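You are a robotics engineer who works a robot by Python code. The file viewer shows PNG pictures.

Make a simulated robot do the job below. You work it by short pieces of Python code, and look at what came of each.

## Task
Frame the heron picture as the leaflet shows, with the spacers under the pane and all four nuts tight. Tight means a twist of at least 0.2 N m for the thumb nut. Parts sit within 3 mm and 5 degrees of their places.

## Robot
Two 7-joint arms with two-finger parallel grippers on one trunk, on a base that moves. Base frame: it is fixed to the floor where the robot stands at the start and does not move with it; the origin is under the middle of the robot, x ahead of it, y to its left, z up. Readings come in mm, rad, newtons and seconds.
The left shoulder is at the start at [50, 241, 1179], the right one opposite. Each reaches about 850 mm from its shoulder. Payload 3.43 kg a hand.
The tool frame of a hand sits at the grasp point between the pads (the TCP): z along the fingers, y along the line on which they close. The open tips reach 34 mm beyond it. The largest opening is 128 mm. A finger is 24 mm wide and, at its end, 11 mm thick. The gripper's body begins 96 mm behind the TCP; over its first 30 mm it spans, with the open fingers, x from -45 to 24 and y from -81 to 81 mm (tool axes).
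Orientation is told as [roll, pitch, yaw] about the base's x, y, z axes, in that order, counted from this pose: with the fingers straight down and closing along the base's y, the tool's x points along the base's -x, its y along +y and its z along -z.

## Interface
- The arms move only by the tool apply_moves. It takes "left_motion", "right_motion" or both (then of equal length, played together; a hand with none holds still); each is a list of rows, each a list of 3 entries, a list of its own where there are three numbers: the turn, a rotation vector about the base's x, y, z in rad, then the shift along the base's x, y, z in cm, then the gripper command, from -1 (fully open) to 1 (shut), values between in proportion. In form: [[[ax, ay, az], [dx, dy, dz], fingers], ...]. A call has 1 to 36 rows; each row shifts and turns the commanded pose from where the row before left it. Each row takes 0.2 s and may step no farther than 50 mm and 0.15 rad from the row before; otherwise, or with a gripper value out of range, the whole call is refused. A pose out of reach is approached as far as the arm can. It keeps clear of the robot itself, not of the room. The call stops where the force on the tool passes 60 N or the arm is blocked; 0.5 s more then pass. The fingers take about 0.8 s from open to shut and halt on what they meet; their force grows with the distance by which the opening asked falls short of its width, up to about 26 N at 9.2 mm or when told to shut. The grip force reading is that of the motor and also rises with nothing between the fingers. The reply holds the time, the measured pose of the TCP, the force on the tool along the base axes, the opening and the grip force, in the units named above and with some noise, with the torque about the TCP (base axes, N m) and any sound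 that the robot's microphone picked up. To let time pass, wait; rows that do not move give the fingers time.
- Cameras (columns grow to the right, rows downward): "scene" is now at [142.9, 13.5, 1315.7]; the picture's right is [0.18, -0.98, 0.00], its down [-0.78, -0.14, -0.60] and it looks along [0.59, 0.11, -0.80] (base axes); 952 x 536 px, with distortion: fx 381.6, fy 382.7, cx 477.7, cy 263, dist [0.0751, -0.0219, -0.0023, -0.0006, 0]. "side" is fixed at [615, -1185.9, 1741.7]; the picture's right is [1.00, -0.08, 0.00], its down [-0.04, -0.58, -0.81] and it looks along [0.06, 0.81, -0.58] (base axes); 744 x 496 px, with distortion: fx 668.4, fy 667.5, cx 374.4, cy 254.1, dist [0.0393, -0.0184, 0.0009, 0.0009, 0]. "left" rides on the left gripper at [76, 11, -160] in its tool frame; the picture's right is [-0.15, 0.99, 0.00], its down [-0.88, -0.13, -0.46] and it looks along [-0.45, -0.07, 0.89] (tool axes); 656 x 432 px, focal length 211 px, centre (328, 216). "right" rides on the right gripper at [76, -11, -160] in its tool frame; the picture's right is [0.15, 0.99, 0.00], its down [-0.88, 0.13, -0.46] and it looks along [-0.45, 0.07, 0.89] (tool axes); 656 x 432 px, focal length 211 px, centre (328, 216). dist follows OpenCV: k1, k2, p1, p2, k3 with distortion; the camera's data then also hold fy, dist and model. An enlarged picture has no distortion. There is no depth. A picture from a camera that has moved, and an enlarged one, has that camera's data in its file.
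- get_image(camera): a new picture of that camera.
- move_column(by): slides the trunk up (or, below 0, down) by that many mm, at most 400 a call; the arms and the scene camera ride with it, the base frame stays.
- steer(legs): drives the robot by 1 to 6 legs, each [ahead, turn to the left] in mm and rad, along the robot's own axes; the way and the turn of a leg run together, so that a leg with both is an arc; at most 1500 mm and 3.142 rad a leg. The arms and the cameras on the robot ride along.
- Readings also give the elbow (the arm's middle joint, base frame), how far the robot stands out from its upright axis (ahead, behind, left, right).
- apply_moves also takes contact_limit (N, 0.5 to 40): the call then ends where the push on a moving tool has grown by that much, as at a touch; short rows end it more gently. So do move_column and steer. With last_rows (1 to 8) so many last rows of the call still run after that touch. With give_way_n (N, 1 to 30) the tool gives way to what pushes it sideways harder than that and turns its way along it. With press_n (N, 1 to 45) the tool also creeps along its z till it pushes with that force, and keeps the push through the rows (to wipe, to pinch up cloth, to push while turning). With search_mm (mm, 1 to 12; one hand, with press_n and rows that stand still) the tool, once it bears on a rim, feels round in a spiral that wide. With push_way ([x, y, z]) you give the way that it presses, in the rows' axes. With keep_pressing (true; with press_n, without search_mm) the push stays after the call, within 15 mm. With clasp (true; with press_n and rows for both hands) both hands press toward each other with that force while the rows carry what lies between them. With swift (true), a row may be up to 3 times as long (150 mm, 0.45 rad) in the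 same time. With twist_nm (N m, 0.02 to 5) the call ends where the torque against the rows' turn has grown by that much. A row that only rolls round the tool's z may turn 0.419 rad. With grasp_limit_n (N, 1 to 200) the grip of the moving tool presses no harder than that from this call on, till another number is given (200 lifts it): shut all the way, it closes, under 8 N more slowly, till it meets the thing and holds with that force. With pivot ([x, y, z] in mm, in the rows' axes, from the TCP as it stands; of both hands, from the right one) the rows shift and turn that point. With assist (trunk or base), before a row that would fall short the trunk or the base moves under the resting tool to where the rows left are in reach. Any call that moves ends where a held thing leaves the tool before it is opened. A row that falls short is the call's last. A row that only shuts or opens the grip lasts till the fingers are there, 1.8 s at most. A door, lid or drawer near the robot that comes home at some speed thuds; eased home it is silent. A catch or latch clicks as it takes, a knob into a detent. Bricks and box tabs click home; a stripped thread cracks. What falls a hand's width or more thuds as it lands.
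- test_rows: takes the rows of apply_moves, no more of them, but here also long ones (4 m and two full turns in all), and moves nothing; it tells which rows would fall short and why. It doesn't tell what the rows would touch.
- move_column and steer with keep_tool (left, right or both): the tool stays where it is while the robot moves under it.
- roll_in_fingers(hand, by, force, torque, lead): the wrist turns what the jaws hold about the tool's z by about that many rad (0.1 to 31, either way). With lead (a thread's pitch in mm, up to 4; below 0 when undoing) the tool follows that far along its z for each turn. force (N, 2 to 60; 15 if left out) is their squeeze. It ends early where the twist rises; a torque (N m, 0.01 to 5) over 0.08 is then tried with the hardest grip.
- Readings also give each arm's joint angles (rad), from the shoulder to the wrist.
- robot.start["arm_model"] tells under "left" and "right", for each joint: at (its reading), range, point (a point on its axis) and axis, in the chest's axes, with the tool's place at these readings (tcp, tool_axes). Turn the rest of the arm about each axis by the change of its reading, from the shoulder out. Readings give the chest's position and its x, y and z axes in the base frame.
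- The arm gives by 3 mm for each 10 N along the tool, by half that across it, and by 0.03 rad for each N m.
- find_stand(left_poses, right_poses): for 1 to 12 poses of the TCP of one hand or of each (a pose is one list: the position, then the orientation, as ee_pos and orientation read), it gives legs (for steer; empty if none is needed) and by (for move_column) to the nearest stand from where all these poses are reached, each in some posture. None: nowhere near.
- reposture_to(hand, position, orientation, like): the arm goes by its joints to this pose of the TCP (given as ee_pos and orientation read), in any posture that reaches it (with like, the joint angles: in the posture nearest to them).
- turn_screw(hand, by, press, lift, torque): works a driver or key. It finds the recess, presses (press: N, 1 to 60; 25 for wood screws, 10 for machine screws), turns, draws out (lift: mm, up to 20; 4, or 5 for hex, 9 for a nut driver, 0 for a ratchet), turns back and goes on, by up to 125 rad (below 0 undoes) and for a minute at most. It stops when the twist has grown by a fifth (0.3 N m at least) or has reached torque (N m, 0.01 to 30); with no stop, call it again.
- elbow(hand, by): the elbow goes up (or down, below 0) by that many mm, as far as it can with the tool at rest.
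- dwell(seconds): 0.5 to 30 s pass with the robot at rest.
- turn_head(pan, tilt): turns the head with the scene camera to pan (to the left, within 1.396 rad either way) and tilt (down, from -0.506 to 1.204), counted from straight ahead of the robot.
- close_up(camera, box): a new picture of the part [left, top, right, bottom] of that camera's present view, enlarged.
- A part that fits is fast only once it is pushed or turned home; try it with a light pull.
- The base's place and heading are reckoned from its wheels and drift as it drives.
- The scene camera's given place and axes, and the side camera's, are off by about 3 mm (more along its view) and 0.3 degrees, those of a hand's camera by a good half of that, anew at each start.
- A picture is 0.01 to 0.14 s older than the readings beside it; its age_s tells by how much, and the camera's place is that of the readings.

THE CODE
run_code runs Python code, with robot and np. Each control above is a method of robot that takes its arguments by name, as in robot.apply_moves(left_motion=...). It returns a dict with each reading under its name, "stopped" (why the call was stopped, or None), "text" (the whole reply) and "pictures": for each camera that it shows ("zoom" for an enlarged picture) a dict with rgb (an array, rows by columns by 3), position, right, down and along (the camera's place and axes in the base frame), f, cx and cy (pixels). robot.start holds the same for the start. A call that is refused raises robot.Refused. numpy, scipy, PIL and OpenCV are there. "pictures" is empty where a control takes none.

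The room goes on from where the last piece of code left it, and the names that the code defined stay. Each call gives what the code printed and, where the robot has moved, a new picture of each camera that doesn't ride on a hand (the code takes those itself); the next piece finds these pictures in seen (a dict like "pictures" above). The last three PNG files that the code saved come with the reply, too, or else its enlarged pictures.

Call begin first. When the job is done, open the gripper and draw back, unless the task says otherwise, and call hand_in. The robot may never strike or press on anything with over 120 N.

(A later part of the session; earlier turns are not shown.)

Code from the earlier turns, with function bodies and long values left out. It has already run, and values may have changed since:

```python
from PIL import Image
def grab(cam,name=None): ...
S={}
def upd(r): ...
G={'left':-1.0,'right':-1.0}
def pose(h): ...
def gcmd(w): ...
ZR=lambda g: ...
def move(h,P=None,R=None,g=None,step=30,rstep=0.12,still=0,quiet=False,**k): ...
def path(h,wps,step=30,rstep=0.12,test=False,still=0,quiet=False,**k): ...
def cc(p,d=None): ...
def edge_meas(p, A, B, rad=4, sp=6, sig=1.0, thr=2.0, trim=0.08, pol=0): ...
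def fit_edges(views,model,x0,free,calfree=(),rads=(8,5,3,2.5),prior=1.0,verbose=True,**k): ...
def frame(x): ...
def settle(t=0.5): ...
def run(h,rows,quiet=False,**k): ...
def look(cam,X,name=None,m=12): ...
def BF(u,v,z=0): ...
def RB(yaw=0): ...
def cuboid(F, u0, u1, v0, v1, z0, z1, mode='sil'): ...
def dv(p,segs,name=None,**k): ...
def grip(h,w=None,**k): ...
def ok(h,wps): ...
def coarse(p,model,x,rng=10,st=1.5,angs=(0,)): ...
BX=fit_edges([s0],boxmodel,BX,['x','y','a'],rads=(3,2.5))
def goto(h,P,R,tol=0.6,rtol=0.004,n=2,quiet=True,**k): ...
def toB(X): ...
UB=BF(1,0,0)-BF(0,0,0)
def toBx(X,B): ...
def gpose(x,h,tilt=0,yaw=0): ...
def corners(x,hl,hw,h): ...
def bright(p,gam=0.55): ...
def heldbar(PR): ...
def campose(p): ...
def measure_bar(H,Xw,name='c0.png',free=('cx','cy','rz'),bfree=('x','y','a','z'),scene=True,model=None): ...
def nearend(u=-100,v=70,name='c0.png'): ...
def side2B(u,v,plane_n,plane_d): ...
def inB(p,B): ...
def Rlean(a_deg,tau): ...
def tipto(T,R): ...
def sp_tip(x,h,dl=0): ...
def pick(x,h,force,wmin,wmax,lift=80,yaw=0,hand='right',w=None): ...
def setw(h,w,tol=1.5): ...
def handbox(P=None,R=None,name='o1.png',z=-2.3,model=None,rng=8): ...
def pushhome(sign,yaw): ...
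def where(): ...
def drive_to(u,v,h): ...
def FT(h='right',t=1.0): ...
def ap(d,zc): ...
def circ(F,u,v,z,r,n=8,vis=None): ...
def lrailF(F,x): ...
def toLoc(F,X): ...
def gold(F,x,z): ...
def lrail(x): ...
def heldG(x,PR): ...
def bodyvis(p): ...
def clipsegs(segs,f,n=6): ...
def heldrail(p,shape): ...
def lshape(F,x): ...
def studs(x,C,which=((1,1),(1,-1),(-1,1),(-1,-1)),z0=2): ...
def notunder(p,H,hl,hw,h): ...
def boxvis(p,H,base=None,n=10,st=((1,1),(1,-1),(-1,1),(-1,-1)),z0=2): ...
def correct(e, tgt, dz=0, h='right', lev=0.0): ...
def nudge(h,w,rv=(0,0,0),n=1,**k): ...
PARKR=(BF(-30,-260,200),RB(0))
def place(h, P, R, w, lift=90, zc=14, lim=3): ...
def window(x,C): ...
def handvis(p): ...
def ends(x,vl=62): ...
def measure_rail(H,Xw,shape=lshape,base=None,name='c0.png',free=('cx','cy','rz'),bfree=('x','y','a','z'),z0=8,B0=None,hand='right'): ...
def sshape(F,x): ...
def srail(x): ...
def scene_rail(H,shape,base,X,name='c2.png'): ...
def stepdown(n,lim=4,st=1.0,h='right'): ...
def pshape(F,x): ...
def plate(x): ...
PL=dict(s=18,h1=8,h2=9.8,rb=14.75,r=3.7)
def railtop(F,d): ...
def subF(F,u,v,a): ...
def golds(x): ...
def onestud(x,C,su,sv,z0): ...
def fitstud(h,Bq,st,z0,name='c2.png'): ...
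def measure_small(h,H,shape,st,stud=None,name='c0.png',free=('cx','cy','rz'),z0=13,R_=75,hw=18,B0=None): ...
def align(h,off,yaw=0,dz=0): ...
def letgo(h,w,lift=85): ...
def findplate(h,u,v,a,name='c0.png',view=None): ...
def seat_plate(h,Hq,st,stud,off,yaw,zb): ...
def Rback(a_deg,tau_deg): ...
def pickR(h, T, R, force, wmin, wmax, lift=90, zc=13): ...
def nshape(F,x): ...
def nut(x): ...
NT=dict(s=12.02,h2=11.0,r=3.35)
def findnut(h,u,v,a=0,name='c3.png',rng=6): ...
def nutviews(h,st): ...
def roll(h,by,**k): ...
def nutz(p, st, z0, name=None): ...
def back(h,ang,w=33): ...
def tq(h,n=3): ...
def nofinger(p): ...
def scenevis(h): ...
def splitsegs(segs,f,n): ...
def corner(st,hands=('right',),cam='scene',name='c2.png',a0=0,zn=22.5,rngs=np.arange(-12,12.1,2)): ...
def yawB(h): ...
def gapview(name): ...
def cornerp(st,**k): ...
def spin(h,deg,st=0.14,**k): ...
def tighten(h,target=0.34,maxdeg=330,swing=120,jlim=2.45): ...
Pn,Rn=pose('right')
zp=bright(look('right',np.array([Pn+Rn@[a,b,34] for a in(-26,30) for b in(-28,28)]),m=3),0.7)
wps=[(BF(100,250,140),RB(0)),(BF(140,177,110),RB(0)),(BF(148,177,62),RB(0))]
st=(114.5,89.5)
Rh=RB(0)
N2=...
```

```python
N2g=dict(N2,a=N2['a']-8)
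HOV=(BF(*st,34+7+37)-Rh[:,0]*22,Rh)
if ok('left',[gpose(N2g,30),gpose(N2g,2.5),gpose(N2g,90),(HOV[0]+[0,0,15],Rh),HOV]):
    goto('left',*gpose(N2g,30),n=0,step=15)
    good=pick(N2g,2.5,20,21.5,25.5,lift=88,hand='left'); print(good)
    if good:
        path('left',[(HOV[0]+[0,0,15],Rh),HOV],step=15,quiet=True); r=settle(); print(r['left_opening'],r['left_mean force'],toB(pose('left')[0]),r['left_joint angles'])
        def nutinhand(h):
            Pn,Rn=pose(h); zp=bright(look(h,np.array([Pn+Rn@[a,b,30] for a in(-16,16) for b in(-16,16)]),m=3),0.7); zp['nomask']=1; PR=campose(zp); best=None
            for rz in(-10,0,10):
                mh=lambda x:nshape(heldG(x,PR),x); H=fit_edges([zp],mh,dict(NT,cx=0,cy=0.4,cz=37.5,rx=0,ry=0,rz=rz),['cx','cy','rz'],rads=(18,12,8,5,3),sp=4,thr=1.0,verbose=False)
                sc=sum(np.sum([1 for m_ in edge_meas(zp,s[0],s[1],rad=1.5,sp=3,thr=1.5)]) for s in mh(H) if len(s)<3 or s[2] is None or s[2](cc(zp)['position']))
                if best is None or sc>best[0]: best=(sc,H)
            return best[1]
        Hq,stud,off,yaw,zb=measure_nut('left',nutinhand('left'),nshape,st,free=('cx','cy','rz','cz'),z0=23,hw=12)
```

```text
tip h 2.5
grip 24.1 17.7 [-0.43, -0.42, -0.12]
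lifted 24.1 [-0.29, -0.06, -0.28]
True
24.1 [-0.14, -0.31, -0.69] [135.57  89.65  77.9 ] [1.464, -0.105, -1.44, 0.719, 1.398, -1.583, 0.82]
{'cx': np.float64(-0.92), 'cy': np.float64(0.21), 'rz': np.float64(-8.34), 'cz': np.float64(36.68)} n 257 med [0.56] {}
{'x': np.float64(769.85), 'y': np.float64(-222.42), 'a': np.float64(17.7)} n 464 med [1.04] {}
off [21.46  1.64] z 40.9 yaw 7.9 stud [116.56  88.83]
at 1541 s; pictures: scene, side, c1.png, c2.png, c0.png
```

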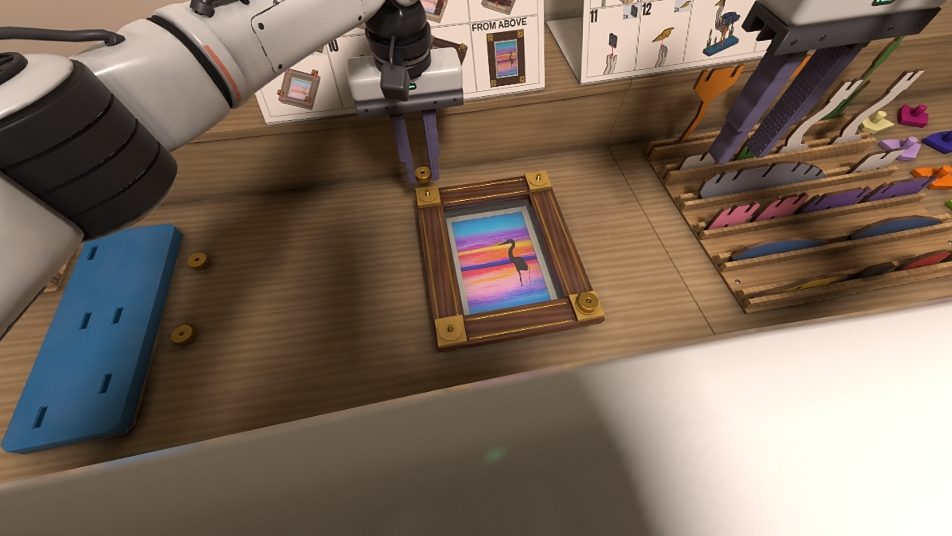

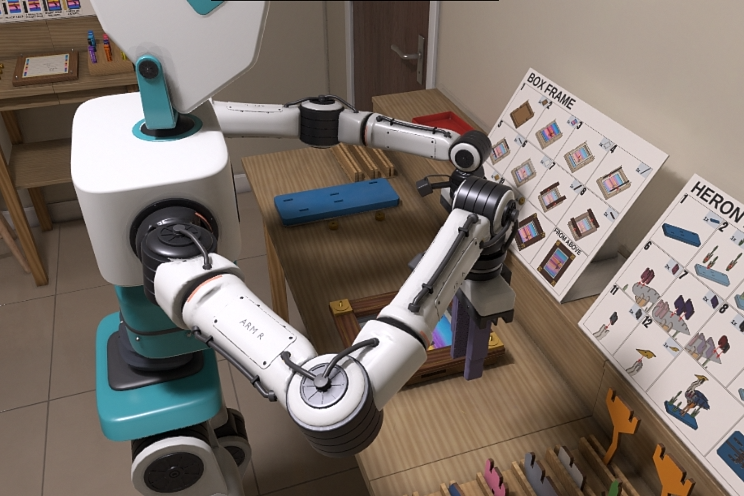

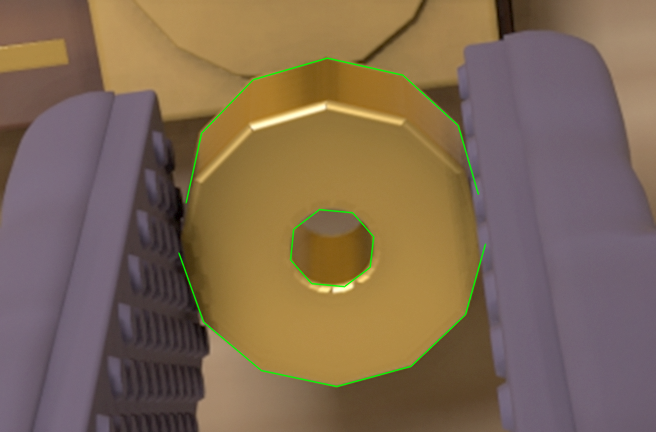

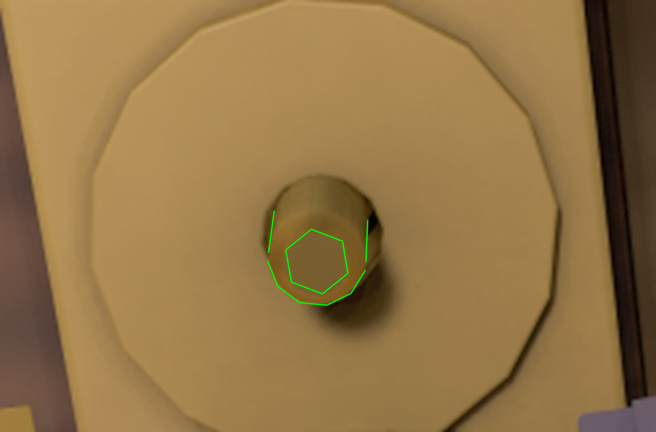

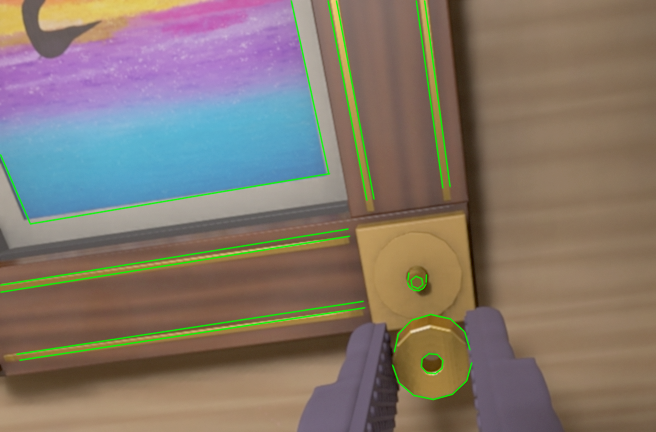

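```python
def start_nut(h,Hq,st,meas):
    Hq,stud,off,yaw,zb=meas(h,Hq,nshape,st,free=(),z0=23,hw=12)
    align(h,off,0,dz=38.5-zb)
    for i in range(3):
        Hq,stud,off,yaw,zb=meas(h,Hq,nshape,st,stud=stud,free=(),z0=23,hw=12,name='c3.png')
        if np.linalg.norm(off)<0.5: break
        align(h,off)
    print(*FT(h,t=0.5),toB(pose(h)[0])-[0,0,Hq['cz']],S[h+'_orientation'])
    if np.linalg.norm(off)>1.0: print('not centred'); return
    r=nudge(h,[0,0,-(zb-26.5)],n=22,contact_limit=3); print(*FT(h,t=0.5),toB(pose(h)[0])-[0,0,Hq['cz']])
    nutviews(h,st)
start_nut('left',Hq,st,measure_small)
```

```text
{'x': np.float64(770.39), 'y': np.float64(-220.71), 'a': np.float64(16.52)} n 480 med [0.25] {}
off [21.42  2.09] z 40.9 yaw 9.08 stud [113.7   89.73]
{'x': np.float64(770.29), 'y': np.float64(-219.66), 'a': np.float64(16.48)} n 503 med [0.4] {}
off [ 0.87 -0.06] z 37.6 yaw 9.12 stud [113.7   89.73]
{'x': np.float64(770.97), 'y': np.float64(-220.43), 'a': np.float64(16.56)} n 497 med [0.36] {}
off [-0.11  0.23] z 37.4 yaw 9.11 stud [113.7   89.73]
[ 0.11 -0.1  -0.47] [ 0.    0.   -0.01] [114.19  88.23  37.62] [-0.002, 0.003, 0.3]
  >> ["stopped in row 21 (left hand): the force on the tool changed by as much as was asked; the commanded pose now lies on the row's line, as far along as the tool got"]
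t 1548.2 stop: stopped in row 21 (left hand): the force on the tool changed by as much as was asked; the commanded pose now lies on the row's line, as far along as the tool got | pos [852.4, -102.9, 943.7] ori [-0.003, 0.002, 0.302] F [0.1, -0.5, -0.5] T [0.02, -0.01, 0.03] open 24.1 gf 17.6
[ 0.56  0.7  -0.37] [0.02 0.04 0.02] [113.91  88.01  28.62]
at 1549 s; pictures: scene, side, c1.png, c2.png, c0.png
```

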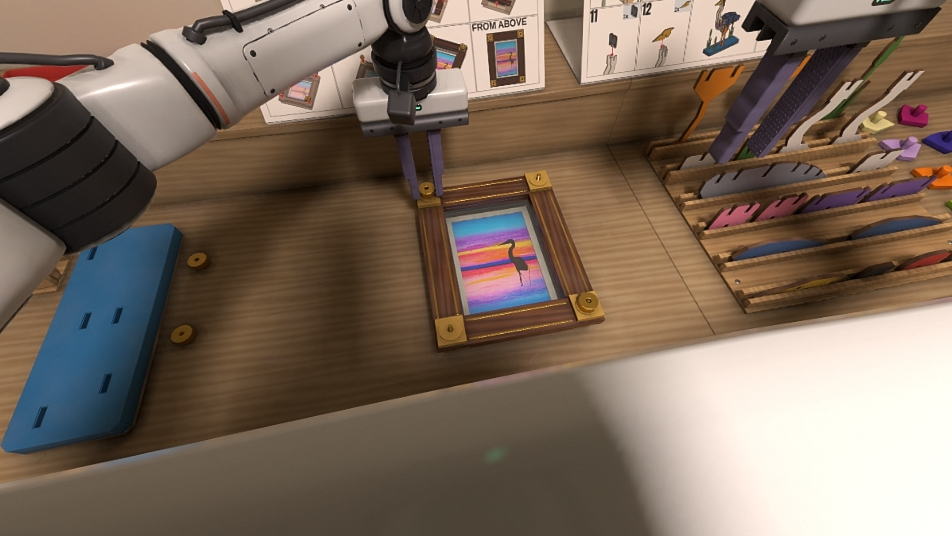

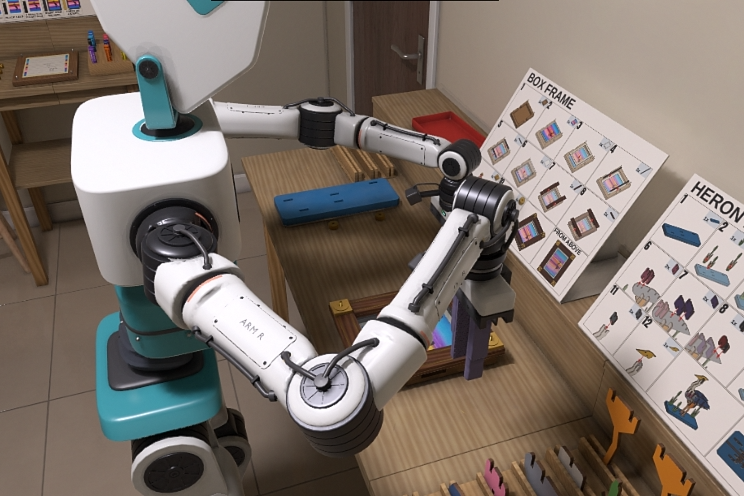

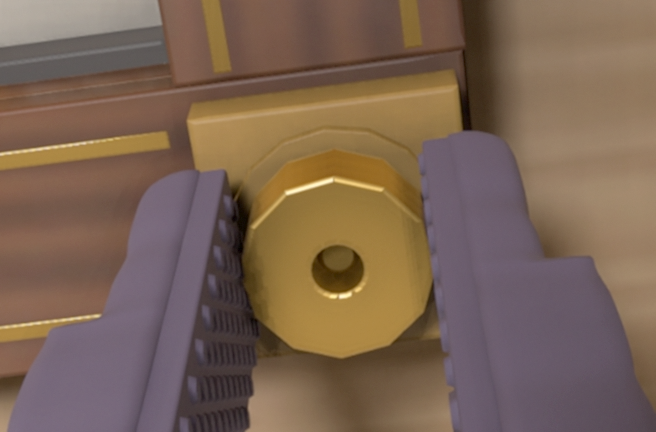

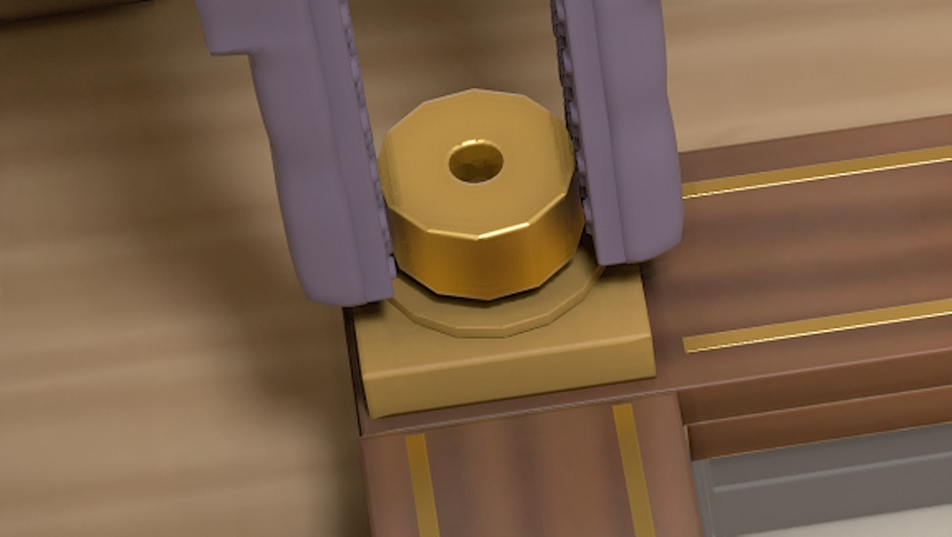

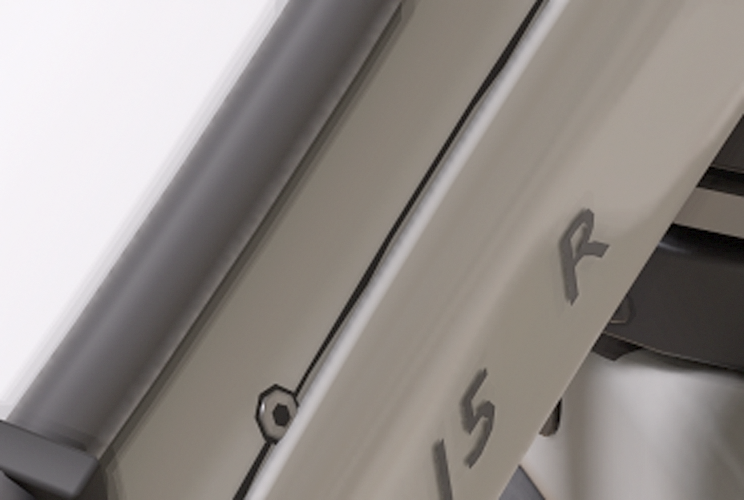

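```python
def pressed(h,deg=150):
    n=int(np.ceil(np.radians(deg)/0.135)); r=run(h,[[[0,0,-np.radians(deg)/n],[0,0,0],G[h]]]*n,press_n=4,quiet=True); t=r[h+'_wrist_torque'][2]
    print('pressed: twist',t,*FT(h,t=0.5),toB(pose(h)[0]),S[h+'_opening'],S[h+'_joint angles'][6]); return not r['stopped']
if pressed('left',150) and back('left',np.radians(180)):
    r=roll('left',12.566,force=15,lead=1.0,torque=0.08); settle(); print(toB(S['left_elbow']),yawB('left'))
nutviews('left',st);
```

```text
pressed: twist -0.01 [1.52 0.17 4.04] [-0.02 -0.18  0.01] [115.6   87.38  62.4 ] 22.5 -1.696
['fingers rolled: 12.566', 'strokes: 5']
t 1599.0 stop: None | pos [853.5, -101.0, 939.4] ori [0.005, -0.002, -2.33] F [-0.6, 0.0, 0.4] T [0.02, 0.01, -0.01] open 35.5 gf 0.1
[115.52  89.49  61.  ] [1.222, -0.106, -1.009, 0.894, 0.918, -1.766, -1.796]
[-98.89 296.8  246.7 ] -150.77113186707496
at 1600 s; pictures: scene, side, c1.png, c2.png, c0.png
```

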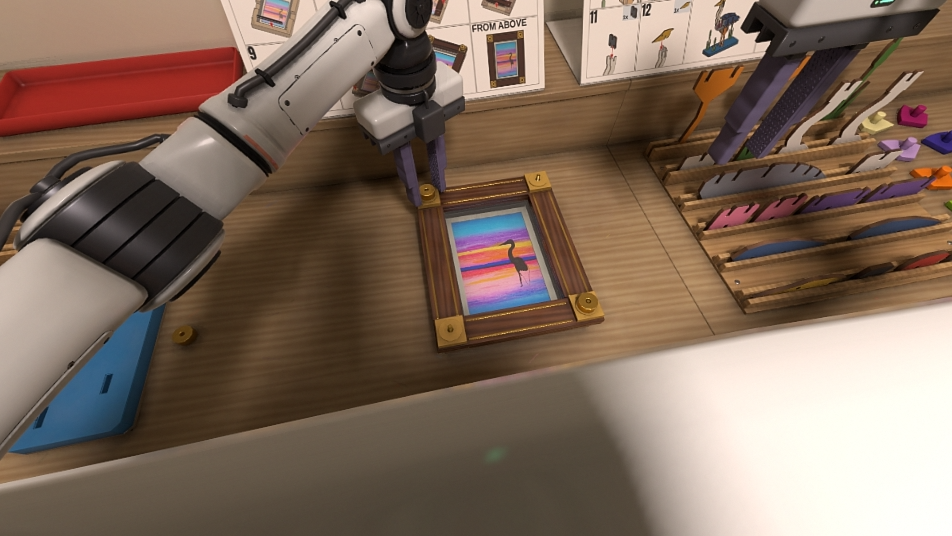

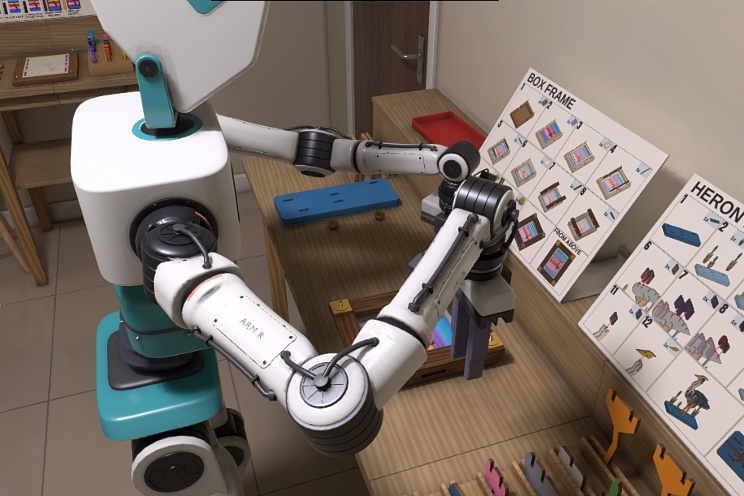

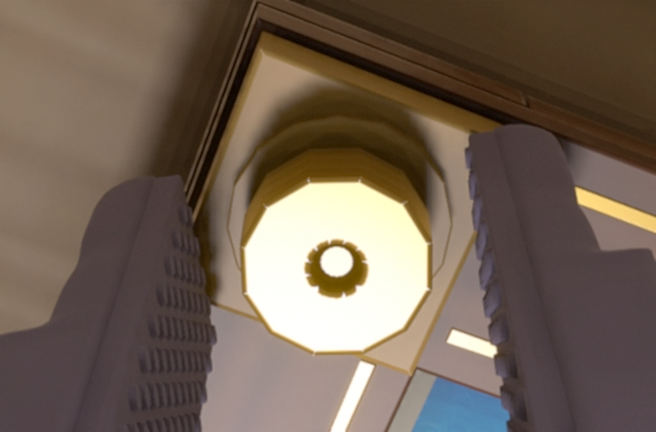

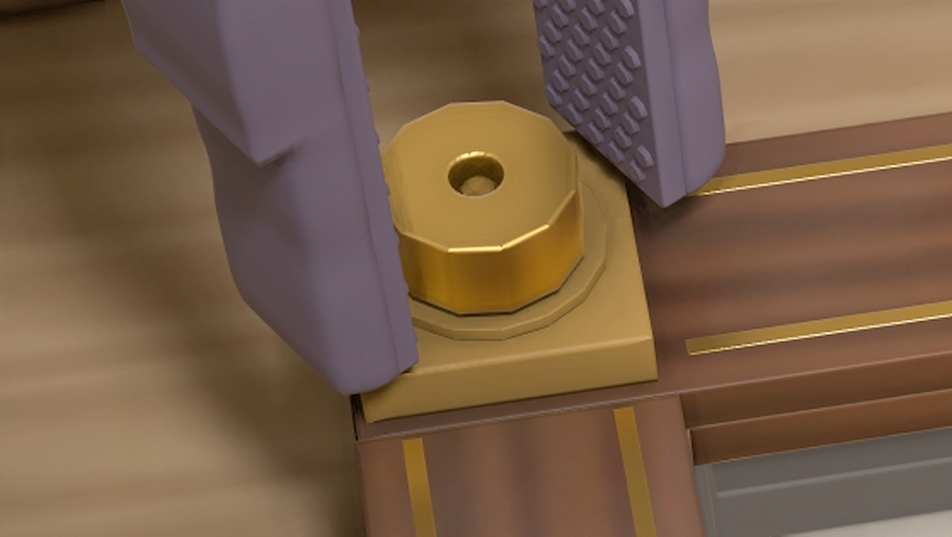

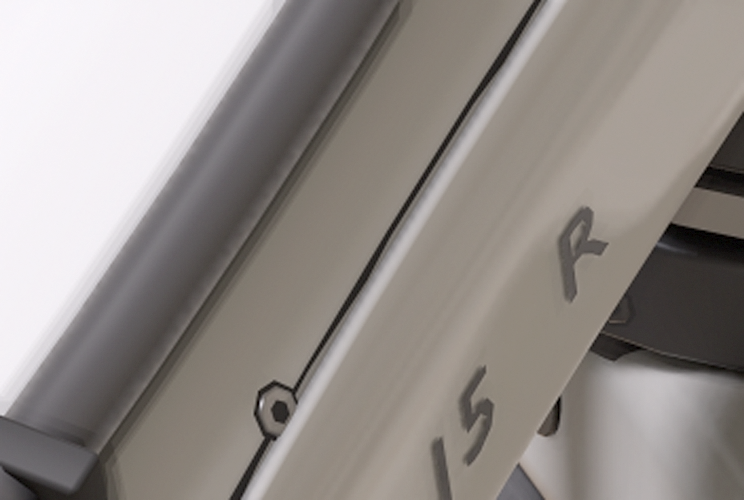

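```python
nudge('left',[0,0,0.8],quiet=True)
r=upd(robot.elbow(hand='left',by=50)); settle(); print(toB(S['left_elbow']),toB(pose('left')[0]))
if back('left',np.radians(150)):
    print(cornerp(st,hands=('left',),zn=24.5,name='c0.png'),yawB('left'))
    grip('left',grasp_limit_n=200,quiet=True); print(S['left_opening'],*tq('left',1))
    log=tighten('left',maxdeg=900,swing=180,jlim=1.7); print(yawB('left'),cornerp(st,hands=('left',)))
Pn,Rn=pose('left'); zp=bright(look('left',np.array([Pn+Rn@[a,b,34] for a in(-26,30) for b in(-28,28)]),m=3),0.7); Image.fromarray(zp['rgb']).save('c1.png')
```

```text
[-78.17 318.   298.6 ] [116.25  88.12  62.  ]
(np.float64(-0.0), np.float64(22.5)) -0.5988937632861919
23.7 [ 0.26 -0.82 -0.26] [ 0.06  0.02 -0.02]
[(24, 0.05), (48, -0.01), (72, 0.02), (96, 0.04), (120, 0.02), (144, 0.01), (168, 0.03), 'regrip', (192, 0.0), (216, 0.03), (240, 0.04), (264, 0.05), (288, 0.06), (312, 0.01), (336, 0.05), 'regrip', (360, -0.02), (384, 0.0), (408, 0.02), (432, 0.01), (456, 0.03), (480, 0.03), (504, 0.04), (528, 0.13), 'regrip', (552, 0.12), (576, 0.16), (600, 0.24), (608, 0.24), (616, 0.26), (624, 0.3), (632, 0.32), (640, 0.13), (664, 0.33), (672, 0.26), (680, 0.16), (704, 0.19), 'regrip', (728, 0.18), (752, 0.25), (760, 0.28), (768, 0.22), (776, 0.12), (800, 0.29), (808, 0.25), (816, 0.17), (840, 0.17), (864, 0.13), (888, 0.27), 'regrip', (896, 0.28), (904, 0.27)]
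[116.61  88.95  62.5 ] 23.9 [1.377, -0.058, -1.342, 0.883, 1.258, -1.634, 0.841] [-84.58 316.23 284.7 ]
-4.151232093097294 (np.float64(-0.1), np.float64(5.6))
at 1685 s; pictures: scene, side, c0.png, c2.png, c1.png
```

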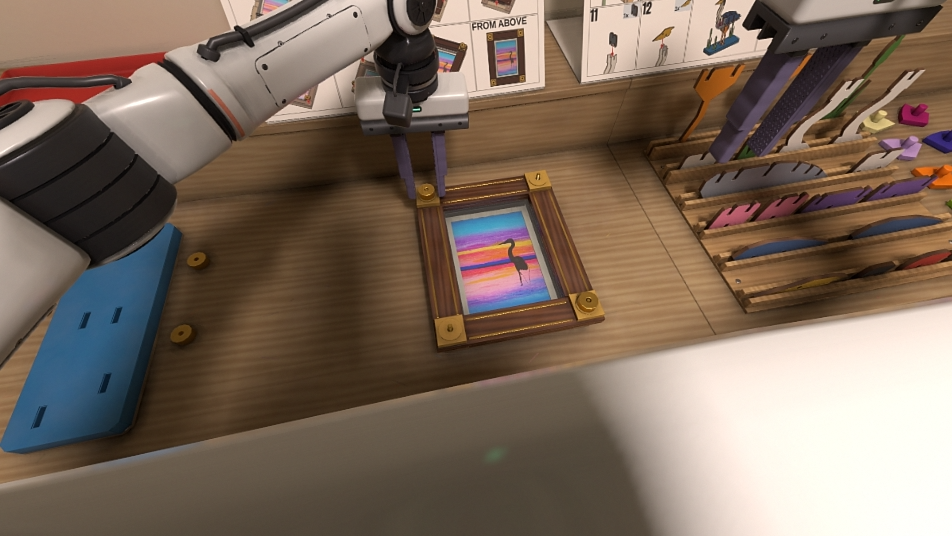

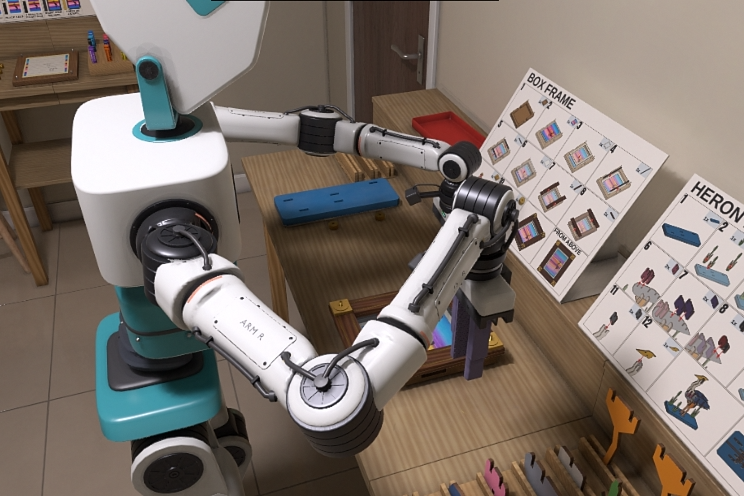

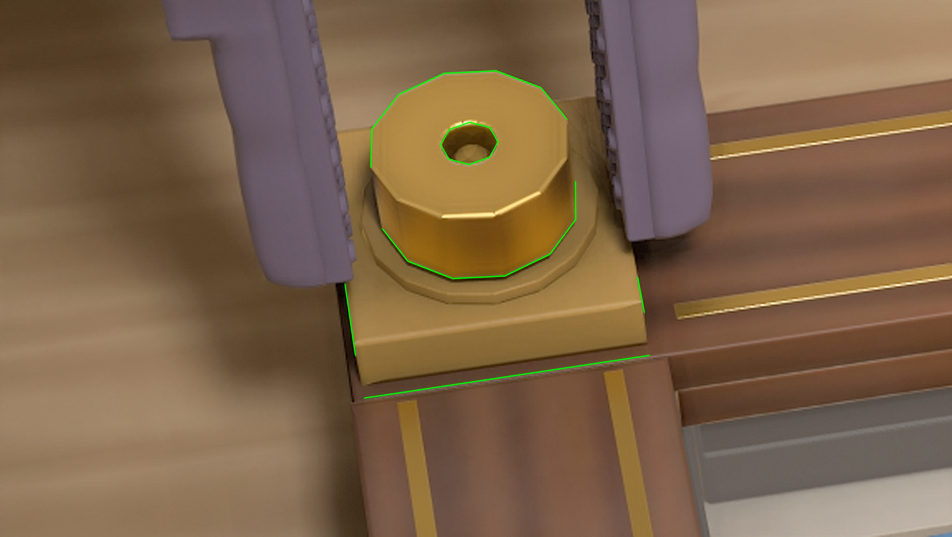

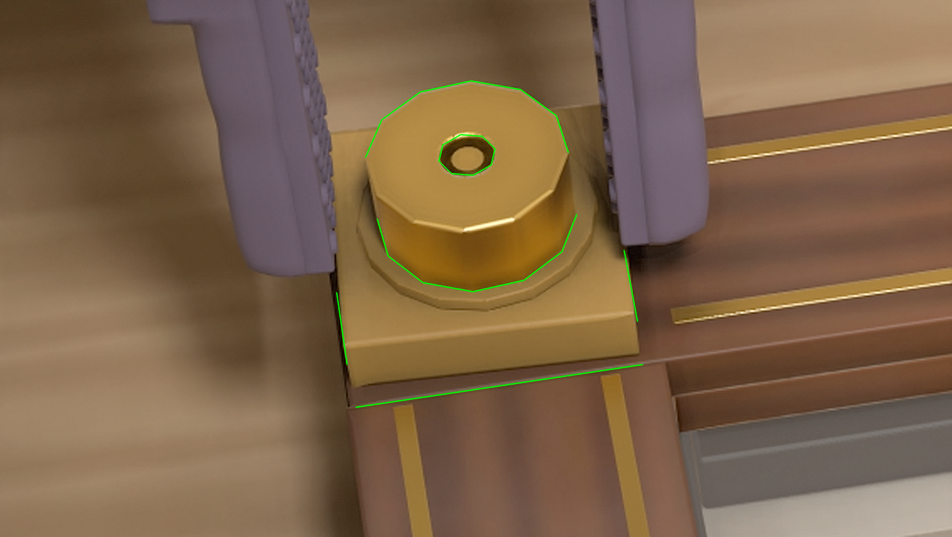

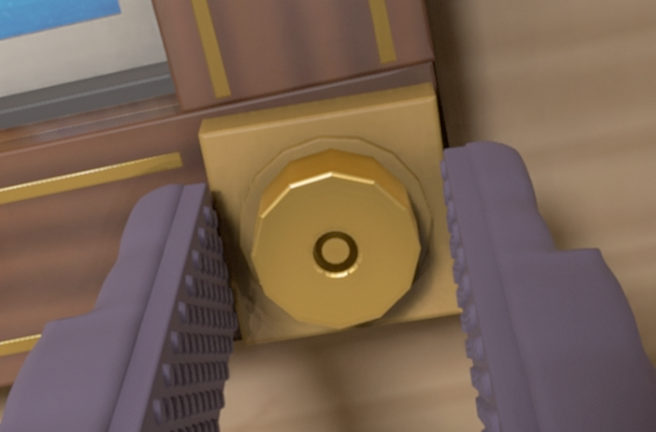

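```python
def plateangle(h,st,name='c1.png',a0=0):
    s=np.sign(st)
    X=np.array([BF(st[0]+a,st[1]+b,12) for a in(s[0]*24,-s[0]*70) for b in(s[1]*24,-s[1]*70)])
    hp=bright(look(h,X,m=2),0.7); hp['nomask']=1; fv=handvis(hp); m=lambda b:clipsegs(golds(b),fv,16)
    Bq=coarse(hp,m,BX,rng=4,st=0.8); Bq=fit_edges([hp],m,Bq,['x','y','a'],rads=(4,3,2.5),thr=1.5,sp=4,verbose=False)
    p=bright(look(h,np.array([BF(st[0]+a,st[1]+b,z) for a in(-24,24) for b in(-24,24) for z in(12,30)]),m=1),0.7); p['nomask']=1; C=cc(p)['position']
    X=frame(Bq)(*st,12); x=dict(PL,x=X[0],y=X[1],z=X[2],a=Bq['a']+a0)
    def mp(x):
        F=frame(x); c=toLoc(F,C); sg=[q for q in cuboid(F,-18,18,-18,18,0,8) if abs(q[0][2]-q[1][2])<1]
        nn=lambda Y:all(np.linalg.norm((toLoc(F,Y)+(c-toLoc(F,Y))*(z-toLoc(F,Y)[2])/(c[2]-toLoc(F,Y)[2]))[:2])>r_ for z,r_ in((9.9,15.5),(16,13.3),(23,13.3)))
        return splitsegs(sg,lambda Y,C:fv(Y) and nn(Y),6)+[(a,b,(lambda C,a=a,b=b:fv(a) and fv(b) and all(np.linalg.norm((toLoc(F,Y)+(c-toLoc(F,Y))*(z-9.8)/(c[2]-9.8))[:2])>13.3 for Y in(a,b) for z in(16,23)))) for a,b,_ in circ(F,0,0,9.8,14.75,n=16)]
    x=coarse(p,mp,x,rng=1.5,st=0.3,angs=np.arange(-6,6.1,1.5)); x=fit_edges([p],mp,x,['x','y','a'],rads=(4,3),thr=1.0,sp=4,verbose=False)
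    dv(p,mp(x),name,scale=1); return round(float(x['a']-Bq['a']),1),toBx(frame(x)(0,0,0),Bq)[:2]-st
nudge('left',[0,0,18],n=5,quiet=True); setw('left',70); nudge('left',UB*25,n=3,quiet=True); settle()
print(plateangle('left',st))
```

```text
(-2.6, array([0.45, 0.06]))
at 1689 s; pictures: scene, side, c1.png
```

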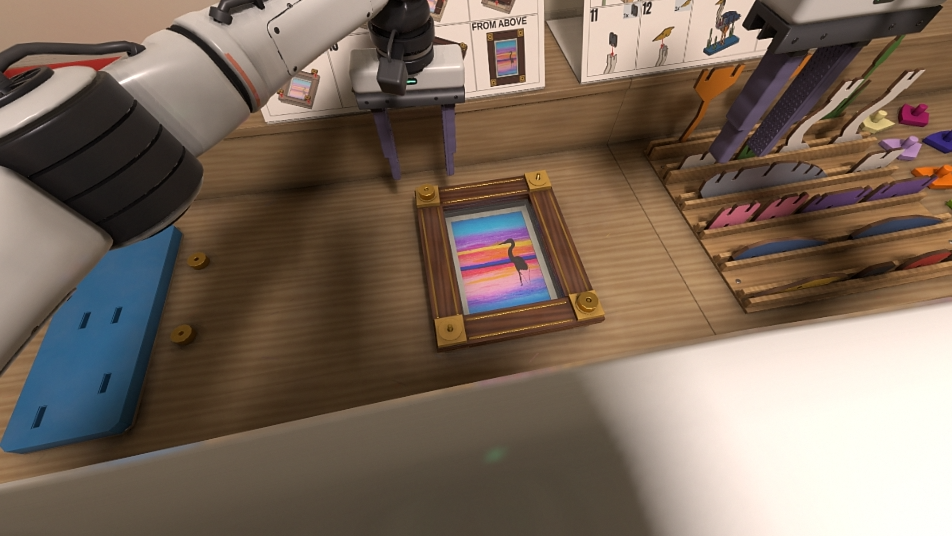

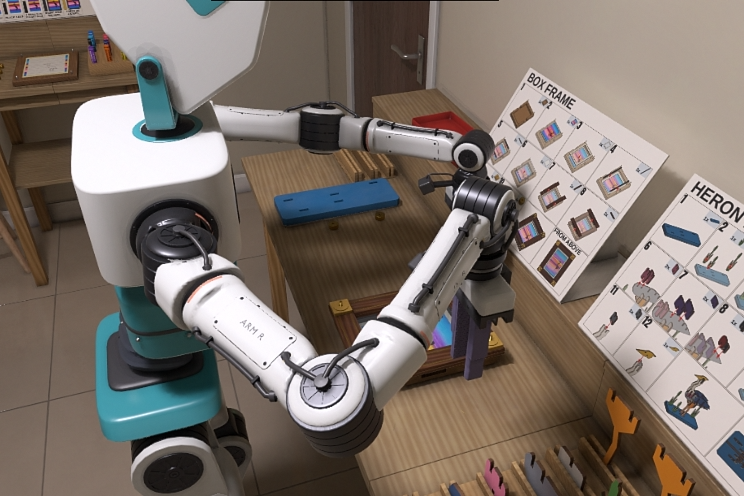

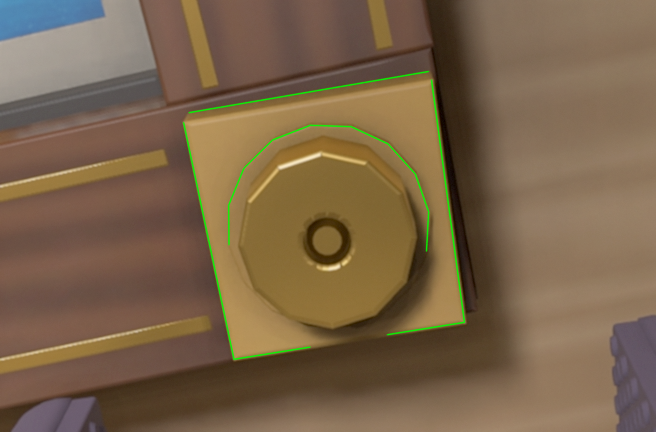

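```python
def turnplate(h,st,a_now,a_to,zt=52.0):
    Rp=RB(np.radians(a_now))
    wps=[(BF(*st,100),Rp),(BF(*st,zt+12),Rp)]
    if not ok(h,wps+[(BF(*st,zt),Rp)]): return False
    path(h,wps[:1],step=20,quiet=True); setw(h,48); goto(h,*wps[1],n=1,step=10)
    r=nudge(h,[0,0,-12],n=10,contact_limit=3,quiet=True); print(*tq(h,1),toB(pose(h)[0]))
    if r['stopped']: return False
    grip(h,grasp_limit_n=8,quiet=True); settle(1.0); print(S[h+'_opening'],*tq(h,1),yawB(h))
    if 33<S[h+'_opening']<38: run(h,[[[0,0,np.radians(a_to-a_now)/2],[0,0,0],G[h]]]*2,quiet=True); settle(); print(yawB(h))
    return letgo(h,48,lift=45)
nudge('left',[0,0,25],n=3,quiet=True)
st=(-114.5,89.5)
if turnplate('left',st,-1.0,2.3):
    setw('left',70); nudge('left',UB*25,n=3,quiet=True); settle(); print(plateangle('left',st,a0=2))
    wps=[(BF(-40,300,130),RB(0)),(BF(-24,436,100),RB(0)),(BF(-24,436,66),RB(0))]
    if ok('left',wps):
        path('left',wps[:2],step=25,quiet=True); setw('left',38); path('left',wps[2:],step=15,quiet=True); settle()
        N4=findnut('left',-32,436.5,5,name='c0.png',rng=5)
        hf=grab('left'); Image.fromarray(bright(hf,0.7)['rgb']).save('c2.png')
```

```text
[0.16 0.1  0.12] [-0.02 -0.    0.  ] [-115.15   89.27   52.8 ]
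35.1 [-0.06  0.23  0.23] [-0.01  0.01 -0.01] -0.4270064247469527
2.609669889446419
(3.6, array([ 0.37, -1.89]))
{'x': np.float64(611.19), 'y': np.float64(189.08), 'a': np.float64(21.77)} n 216 med [0.26] {}
[-29.74 438.44 -28.4 ] 4.493911235937336
at 1716 s; pictures: scene, side, c1.png, c0.png, c2.png
```

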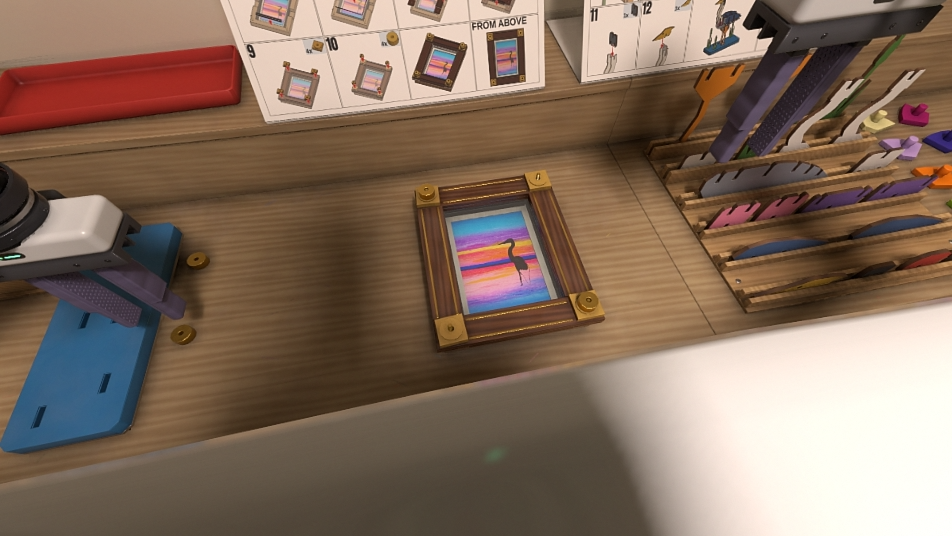

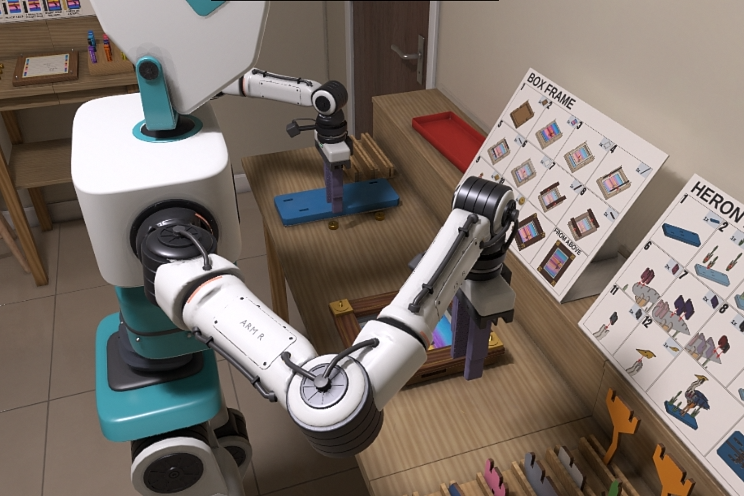

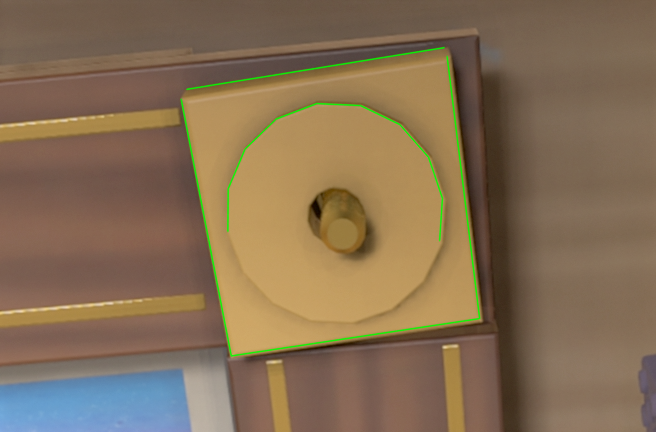

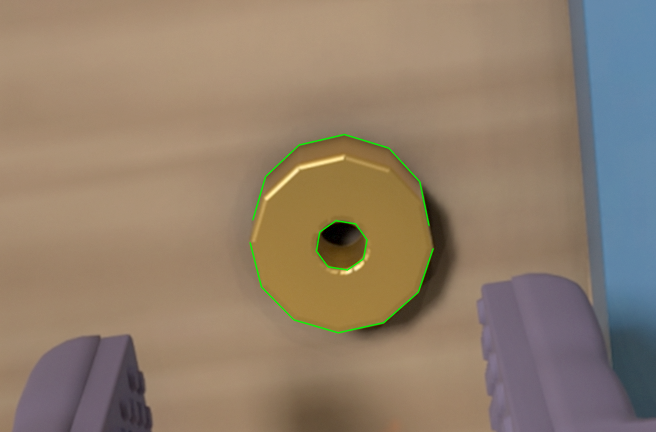

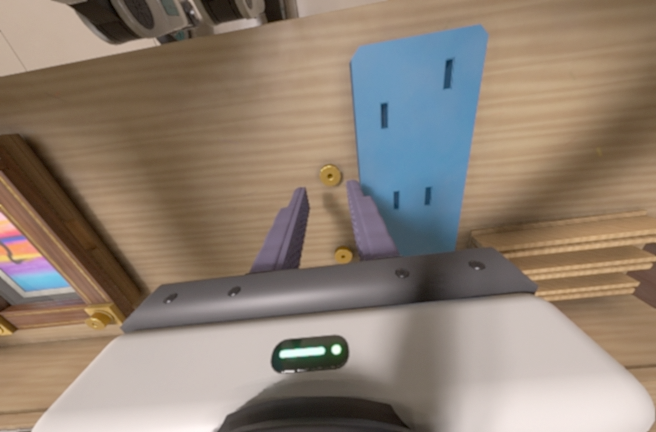

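```python
N4g=dict(N4,a=N4['a']-90,x=N4['x']-0.5,y=N4['y']-0.8); Rh=RB(0)
HOV=(BF(*st,34+7+37)-Rh[:,0]*22,Rh); mid=[(BF(-50,260,115),RB(-0.7)),(HOV[0]+[0,0,20],Rh),HOV]
if ok('left',[gpose(N4g,70),gpose(N4g,2.5),gpose(N4g,100)]+mid+[(BF(*st,62),RB(np.radians(y))) for y in(0,-45,-90,-135,-180)]):
    nudge('left',[0,0,15],n=2,quiet=True); goto('left',*gpose(N4g,70),n=0,step=15)
    N4b=findnut('left',*toB(frame(N4)(0,0,0))[:2],4.5,name='c3.png',rng=4); N4g.update(x=(N4['x']+N4b['x'])/2,y=(N4['y']+N4b['y'])/2)
    goto('left',*gpose(N4g,35),n=0,step=15)
    good=pick(N4g,2.5,20,21.5,25.5,lift=100,hand='left'); print(good)
    if good:
        path('left',mid,step=18,rstep=0.1,quiet=True); r=settle(); print(r['left_opening'],r['left_mean force'],toB(pose('left')[0]),r['left_joint angles'])
        Hq,stud,off,yaw,zb=measure_small('left',nutinhand('left'),nshape,st,free=('cx','cy','rz','cz'),z0=23,hw=12)
```

```text
{'x': np.float64(611.93), 'y': np.float64(190.32), 'a': np.float64(21.57)} n 193 med [0.48] {}
[-28.66 439.4  -28.4 ] 4.298198797355504
tip h 2.2999999999999545
grip 23.4 18.0 [-0.05, 0.21, -0.38]
lifted 23.4 [-0.24, 0.01, -0.23]
True
23.4 [-0.23, -0.21, -0.19] [-90.6   90.75  76.3 ] [1.368, 0.194, -1.463, 1.869, 1.398, -1.696, 1.66]
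{'cx': np.float64(-0.6), 'cy': np.float64(0.26), 'rz': np.float64(0.59), 'cz': np.float64(34.46)} n 255 med [0.16] {}
{'x': np.float64(769.1), 'y': np.float64(-221.0), 'a': np.float64(16.67)} n 345 med [0.46] {}
off [24.08  0.62] z 42.1 yaw 0.09 stud [-114.51   89.17]
at 1738 s; pictures: scene, side, c1.png, c2.png, c0.png
```

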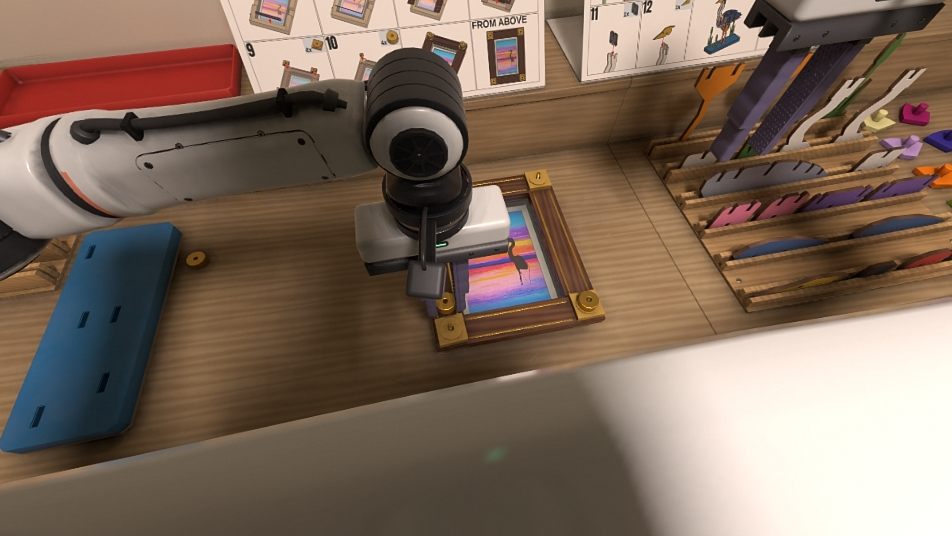

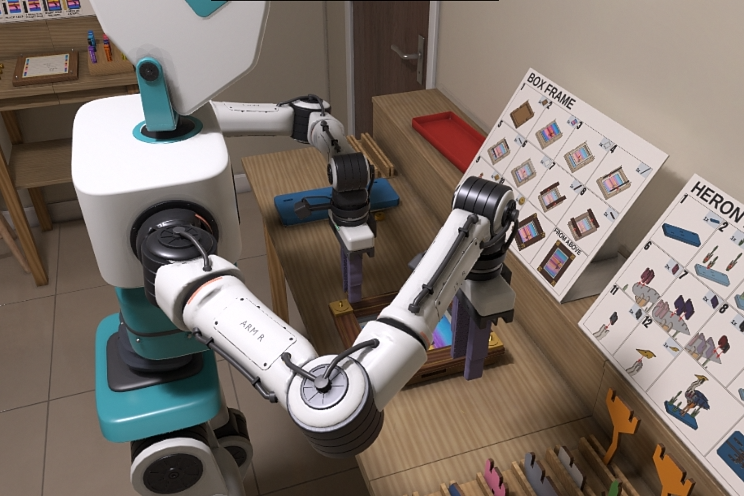

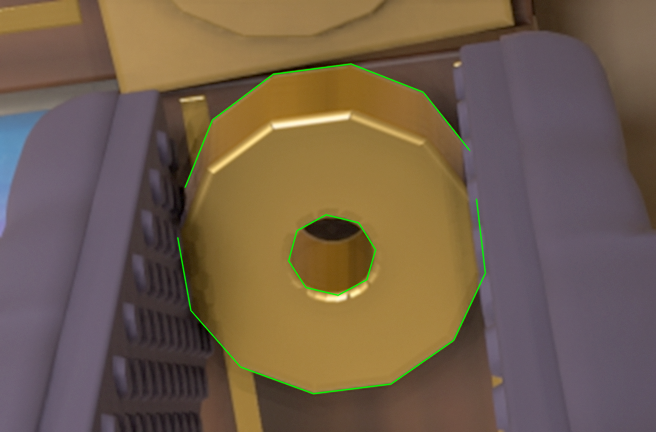

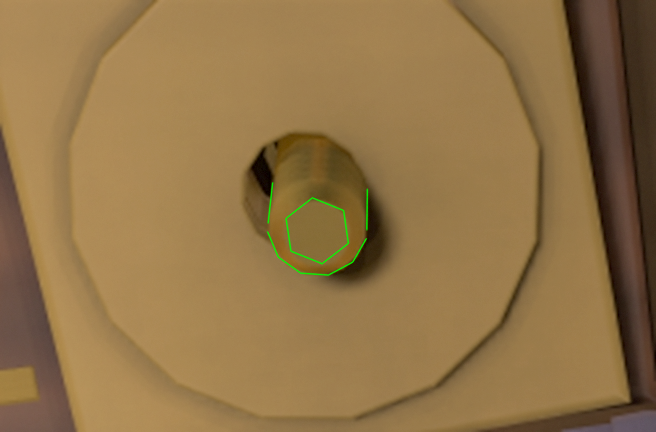

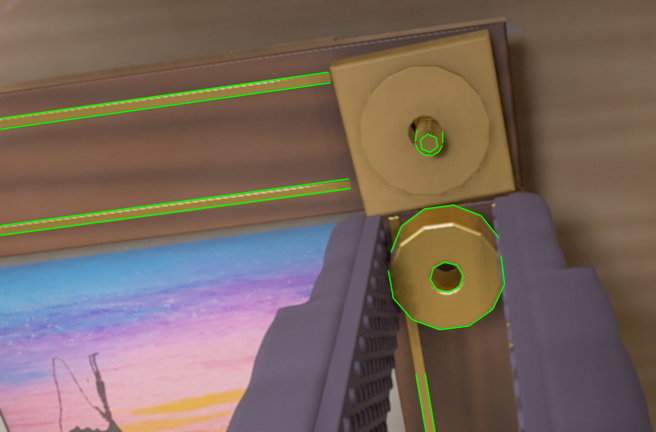

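```python
start_nut('left',Hq,st,measure_small)
```

```text
{'x': np.float64(769.1), 'y': np.float64(-221.0), 'a': np.float64(16.67)} n 345 med [0.46] {}
off [24.08  0.62] z 42.1 yaw 0.09 stud [-114.51   89.17]
{'x': np.float64(768.1), 'y': np.float64(-220.72), 'a': np.float64(16.64)} n 335 med [0.35] {}
off [-0.55 -0.6 ] z 38.1 yaw 0.12 stud [-114.51   89.17]
{'x': np.float64(768.76), 'y': np.float64(-220.44), 'a': np.float64(16.62)} n 341 med [0.36] {}
off [ 0.08 -0.  ] z 38.9 yaw 0.14 stud [-114.51   89.17]
[-0.35 -0.07 -0.32] [-0.    0.02 -0.03] [-114.72   90.29   39.84] [0.002, -0.002, 0.303]
  >> ["stopped in row 15 (left hand): the force on the tool changed by as much as was asked; the commanded pose now lies on the row's line, as far along as the tool got"]
t 1744.8 stop: stopped in row 15 (left hand): the force on the tool changed by as much as was asked; the commanded pose now lies on the row's line, as far along as the tool got | pos [632.1, -168.6, 941.7] ori [0.002, 0.0, 0.303] F [-0.3, -0.6, -2.3] T [-0.03, 0.02, 0.01] open 22.5 gf 15.6
[-0.83  0.34 -2.32] [-0.02  0.03 -0.01] [-115.97   90.68   28.84]
at 1745 s; pictures: scene, side, c1.png, c2.png, c0.png
```

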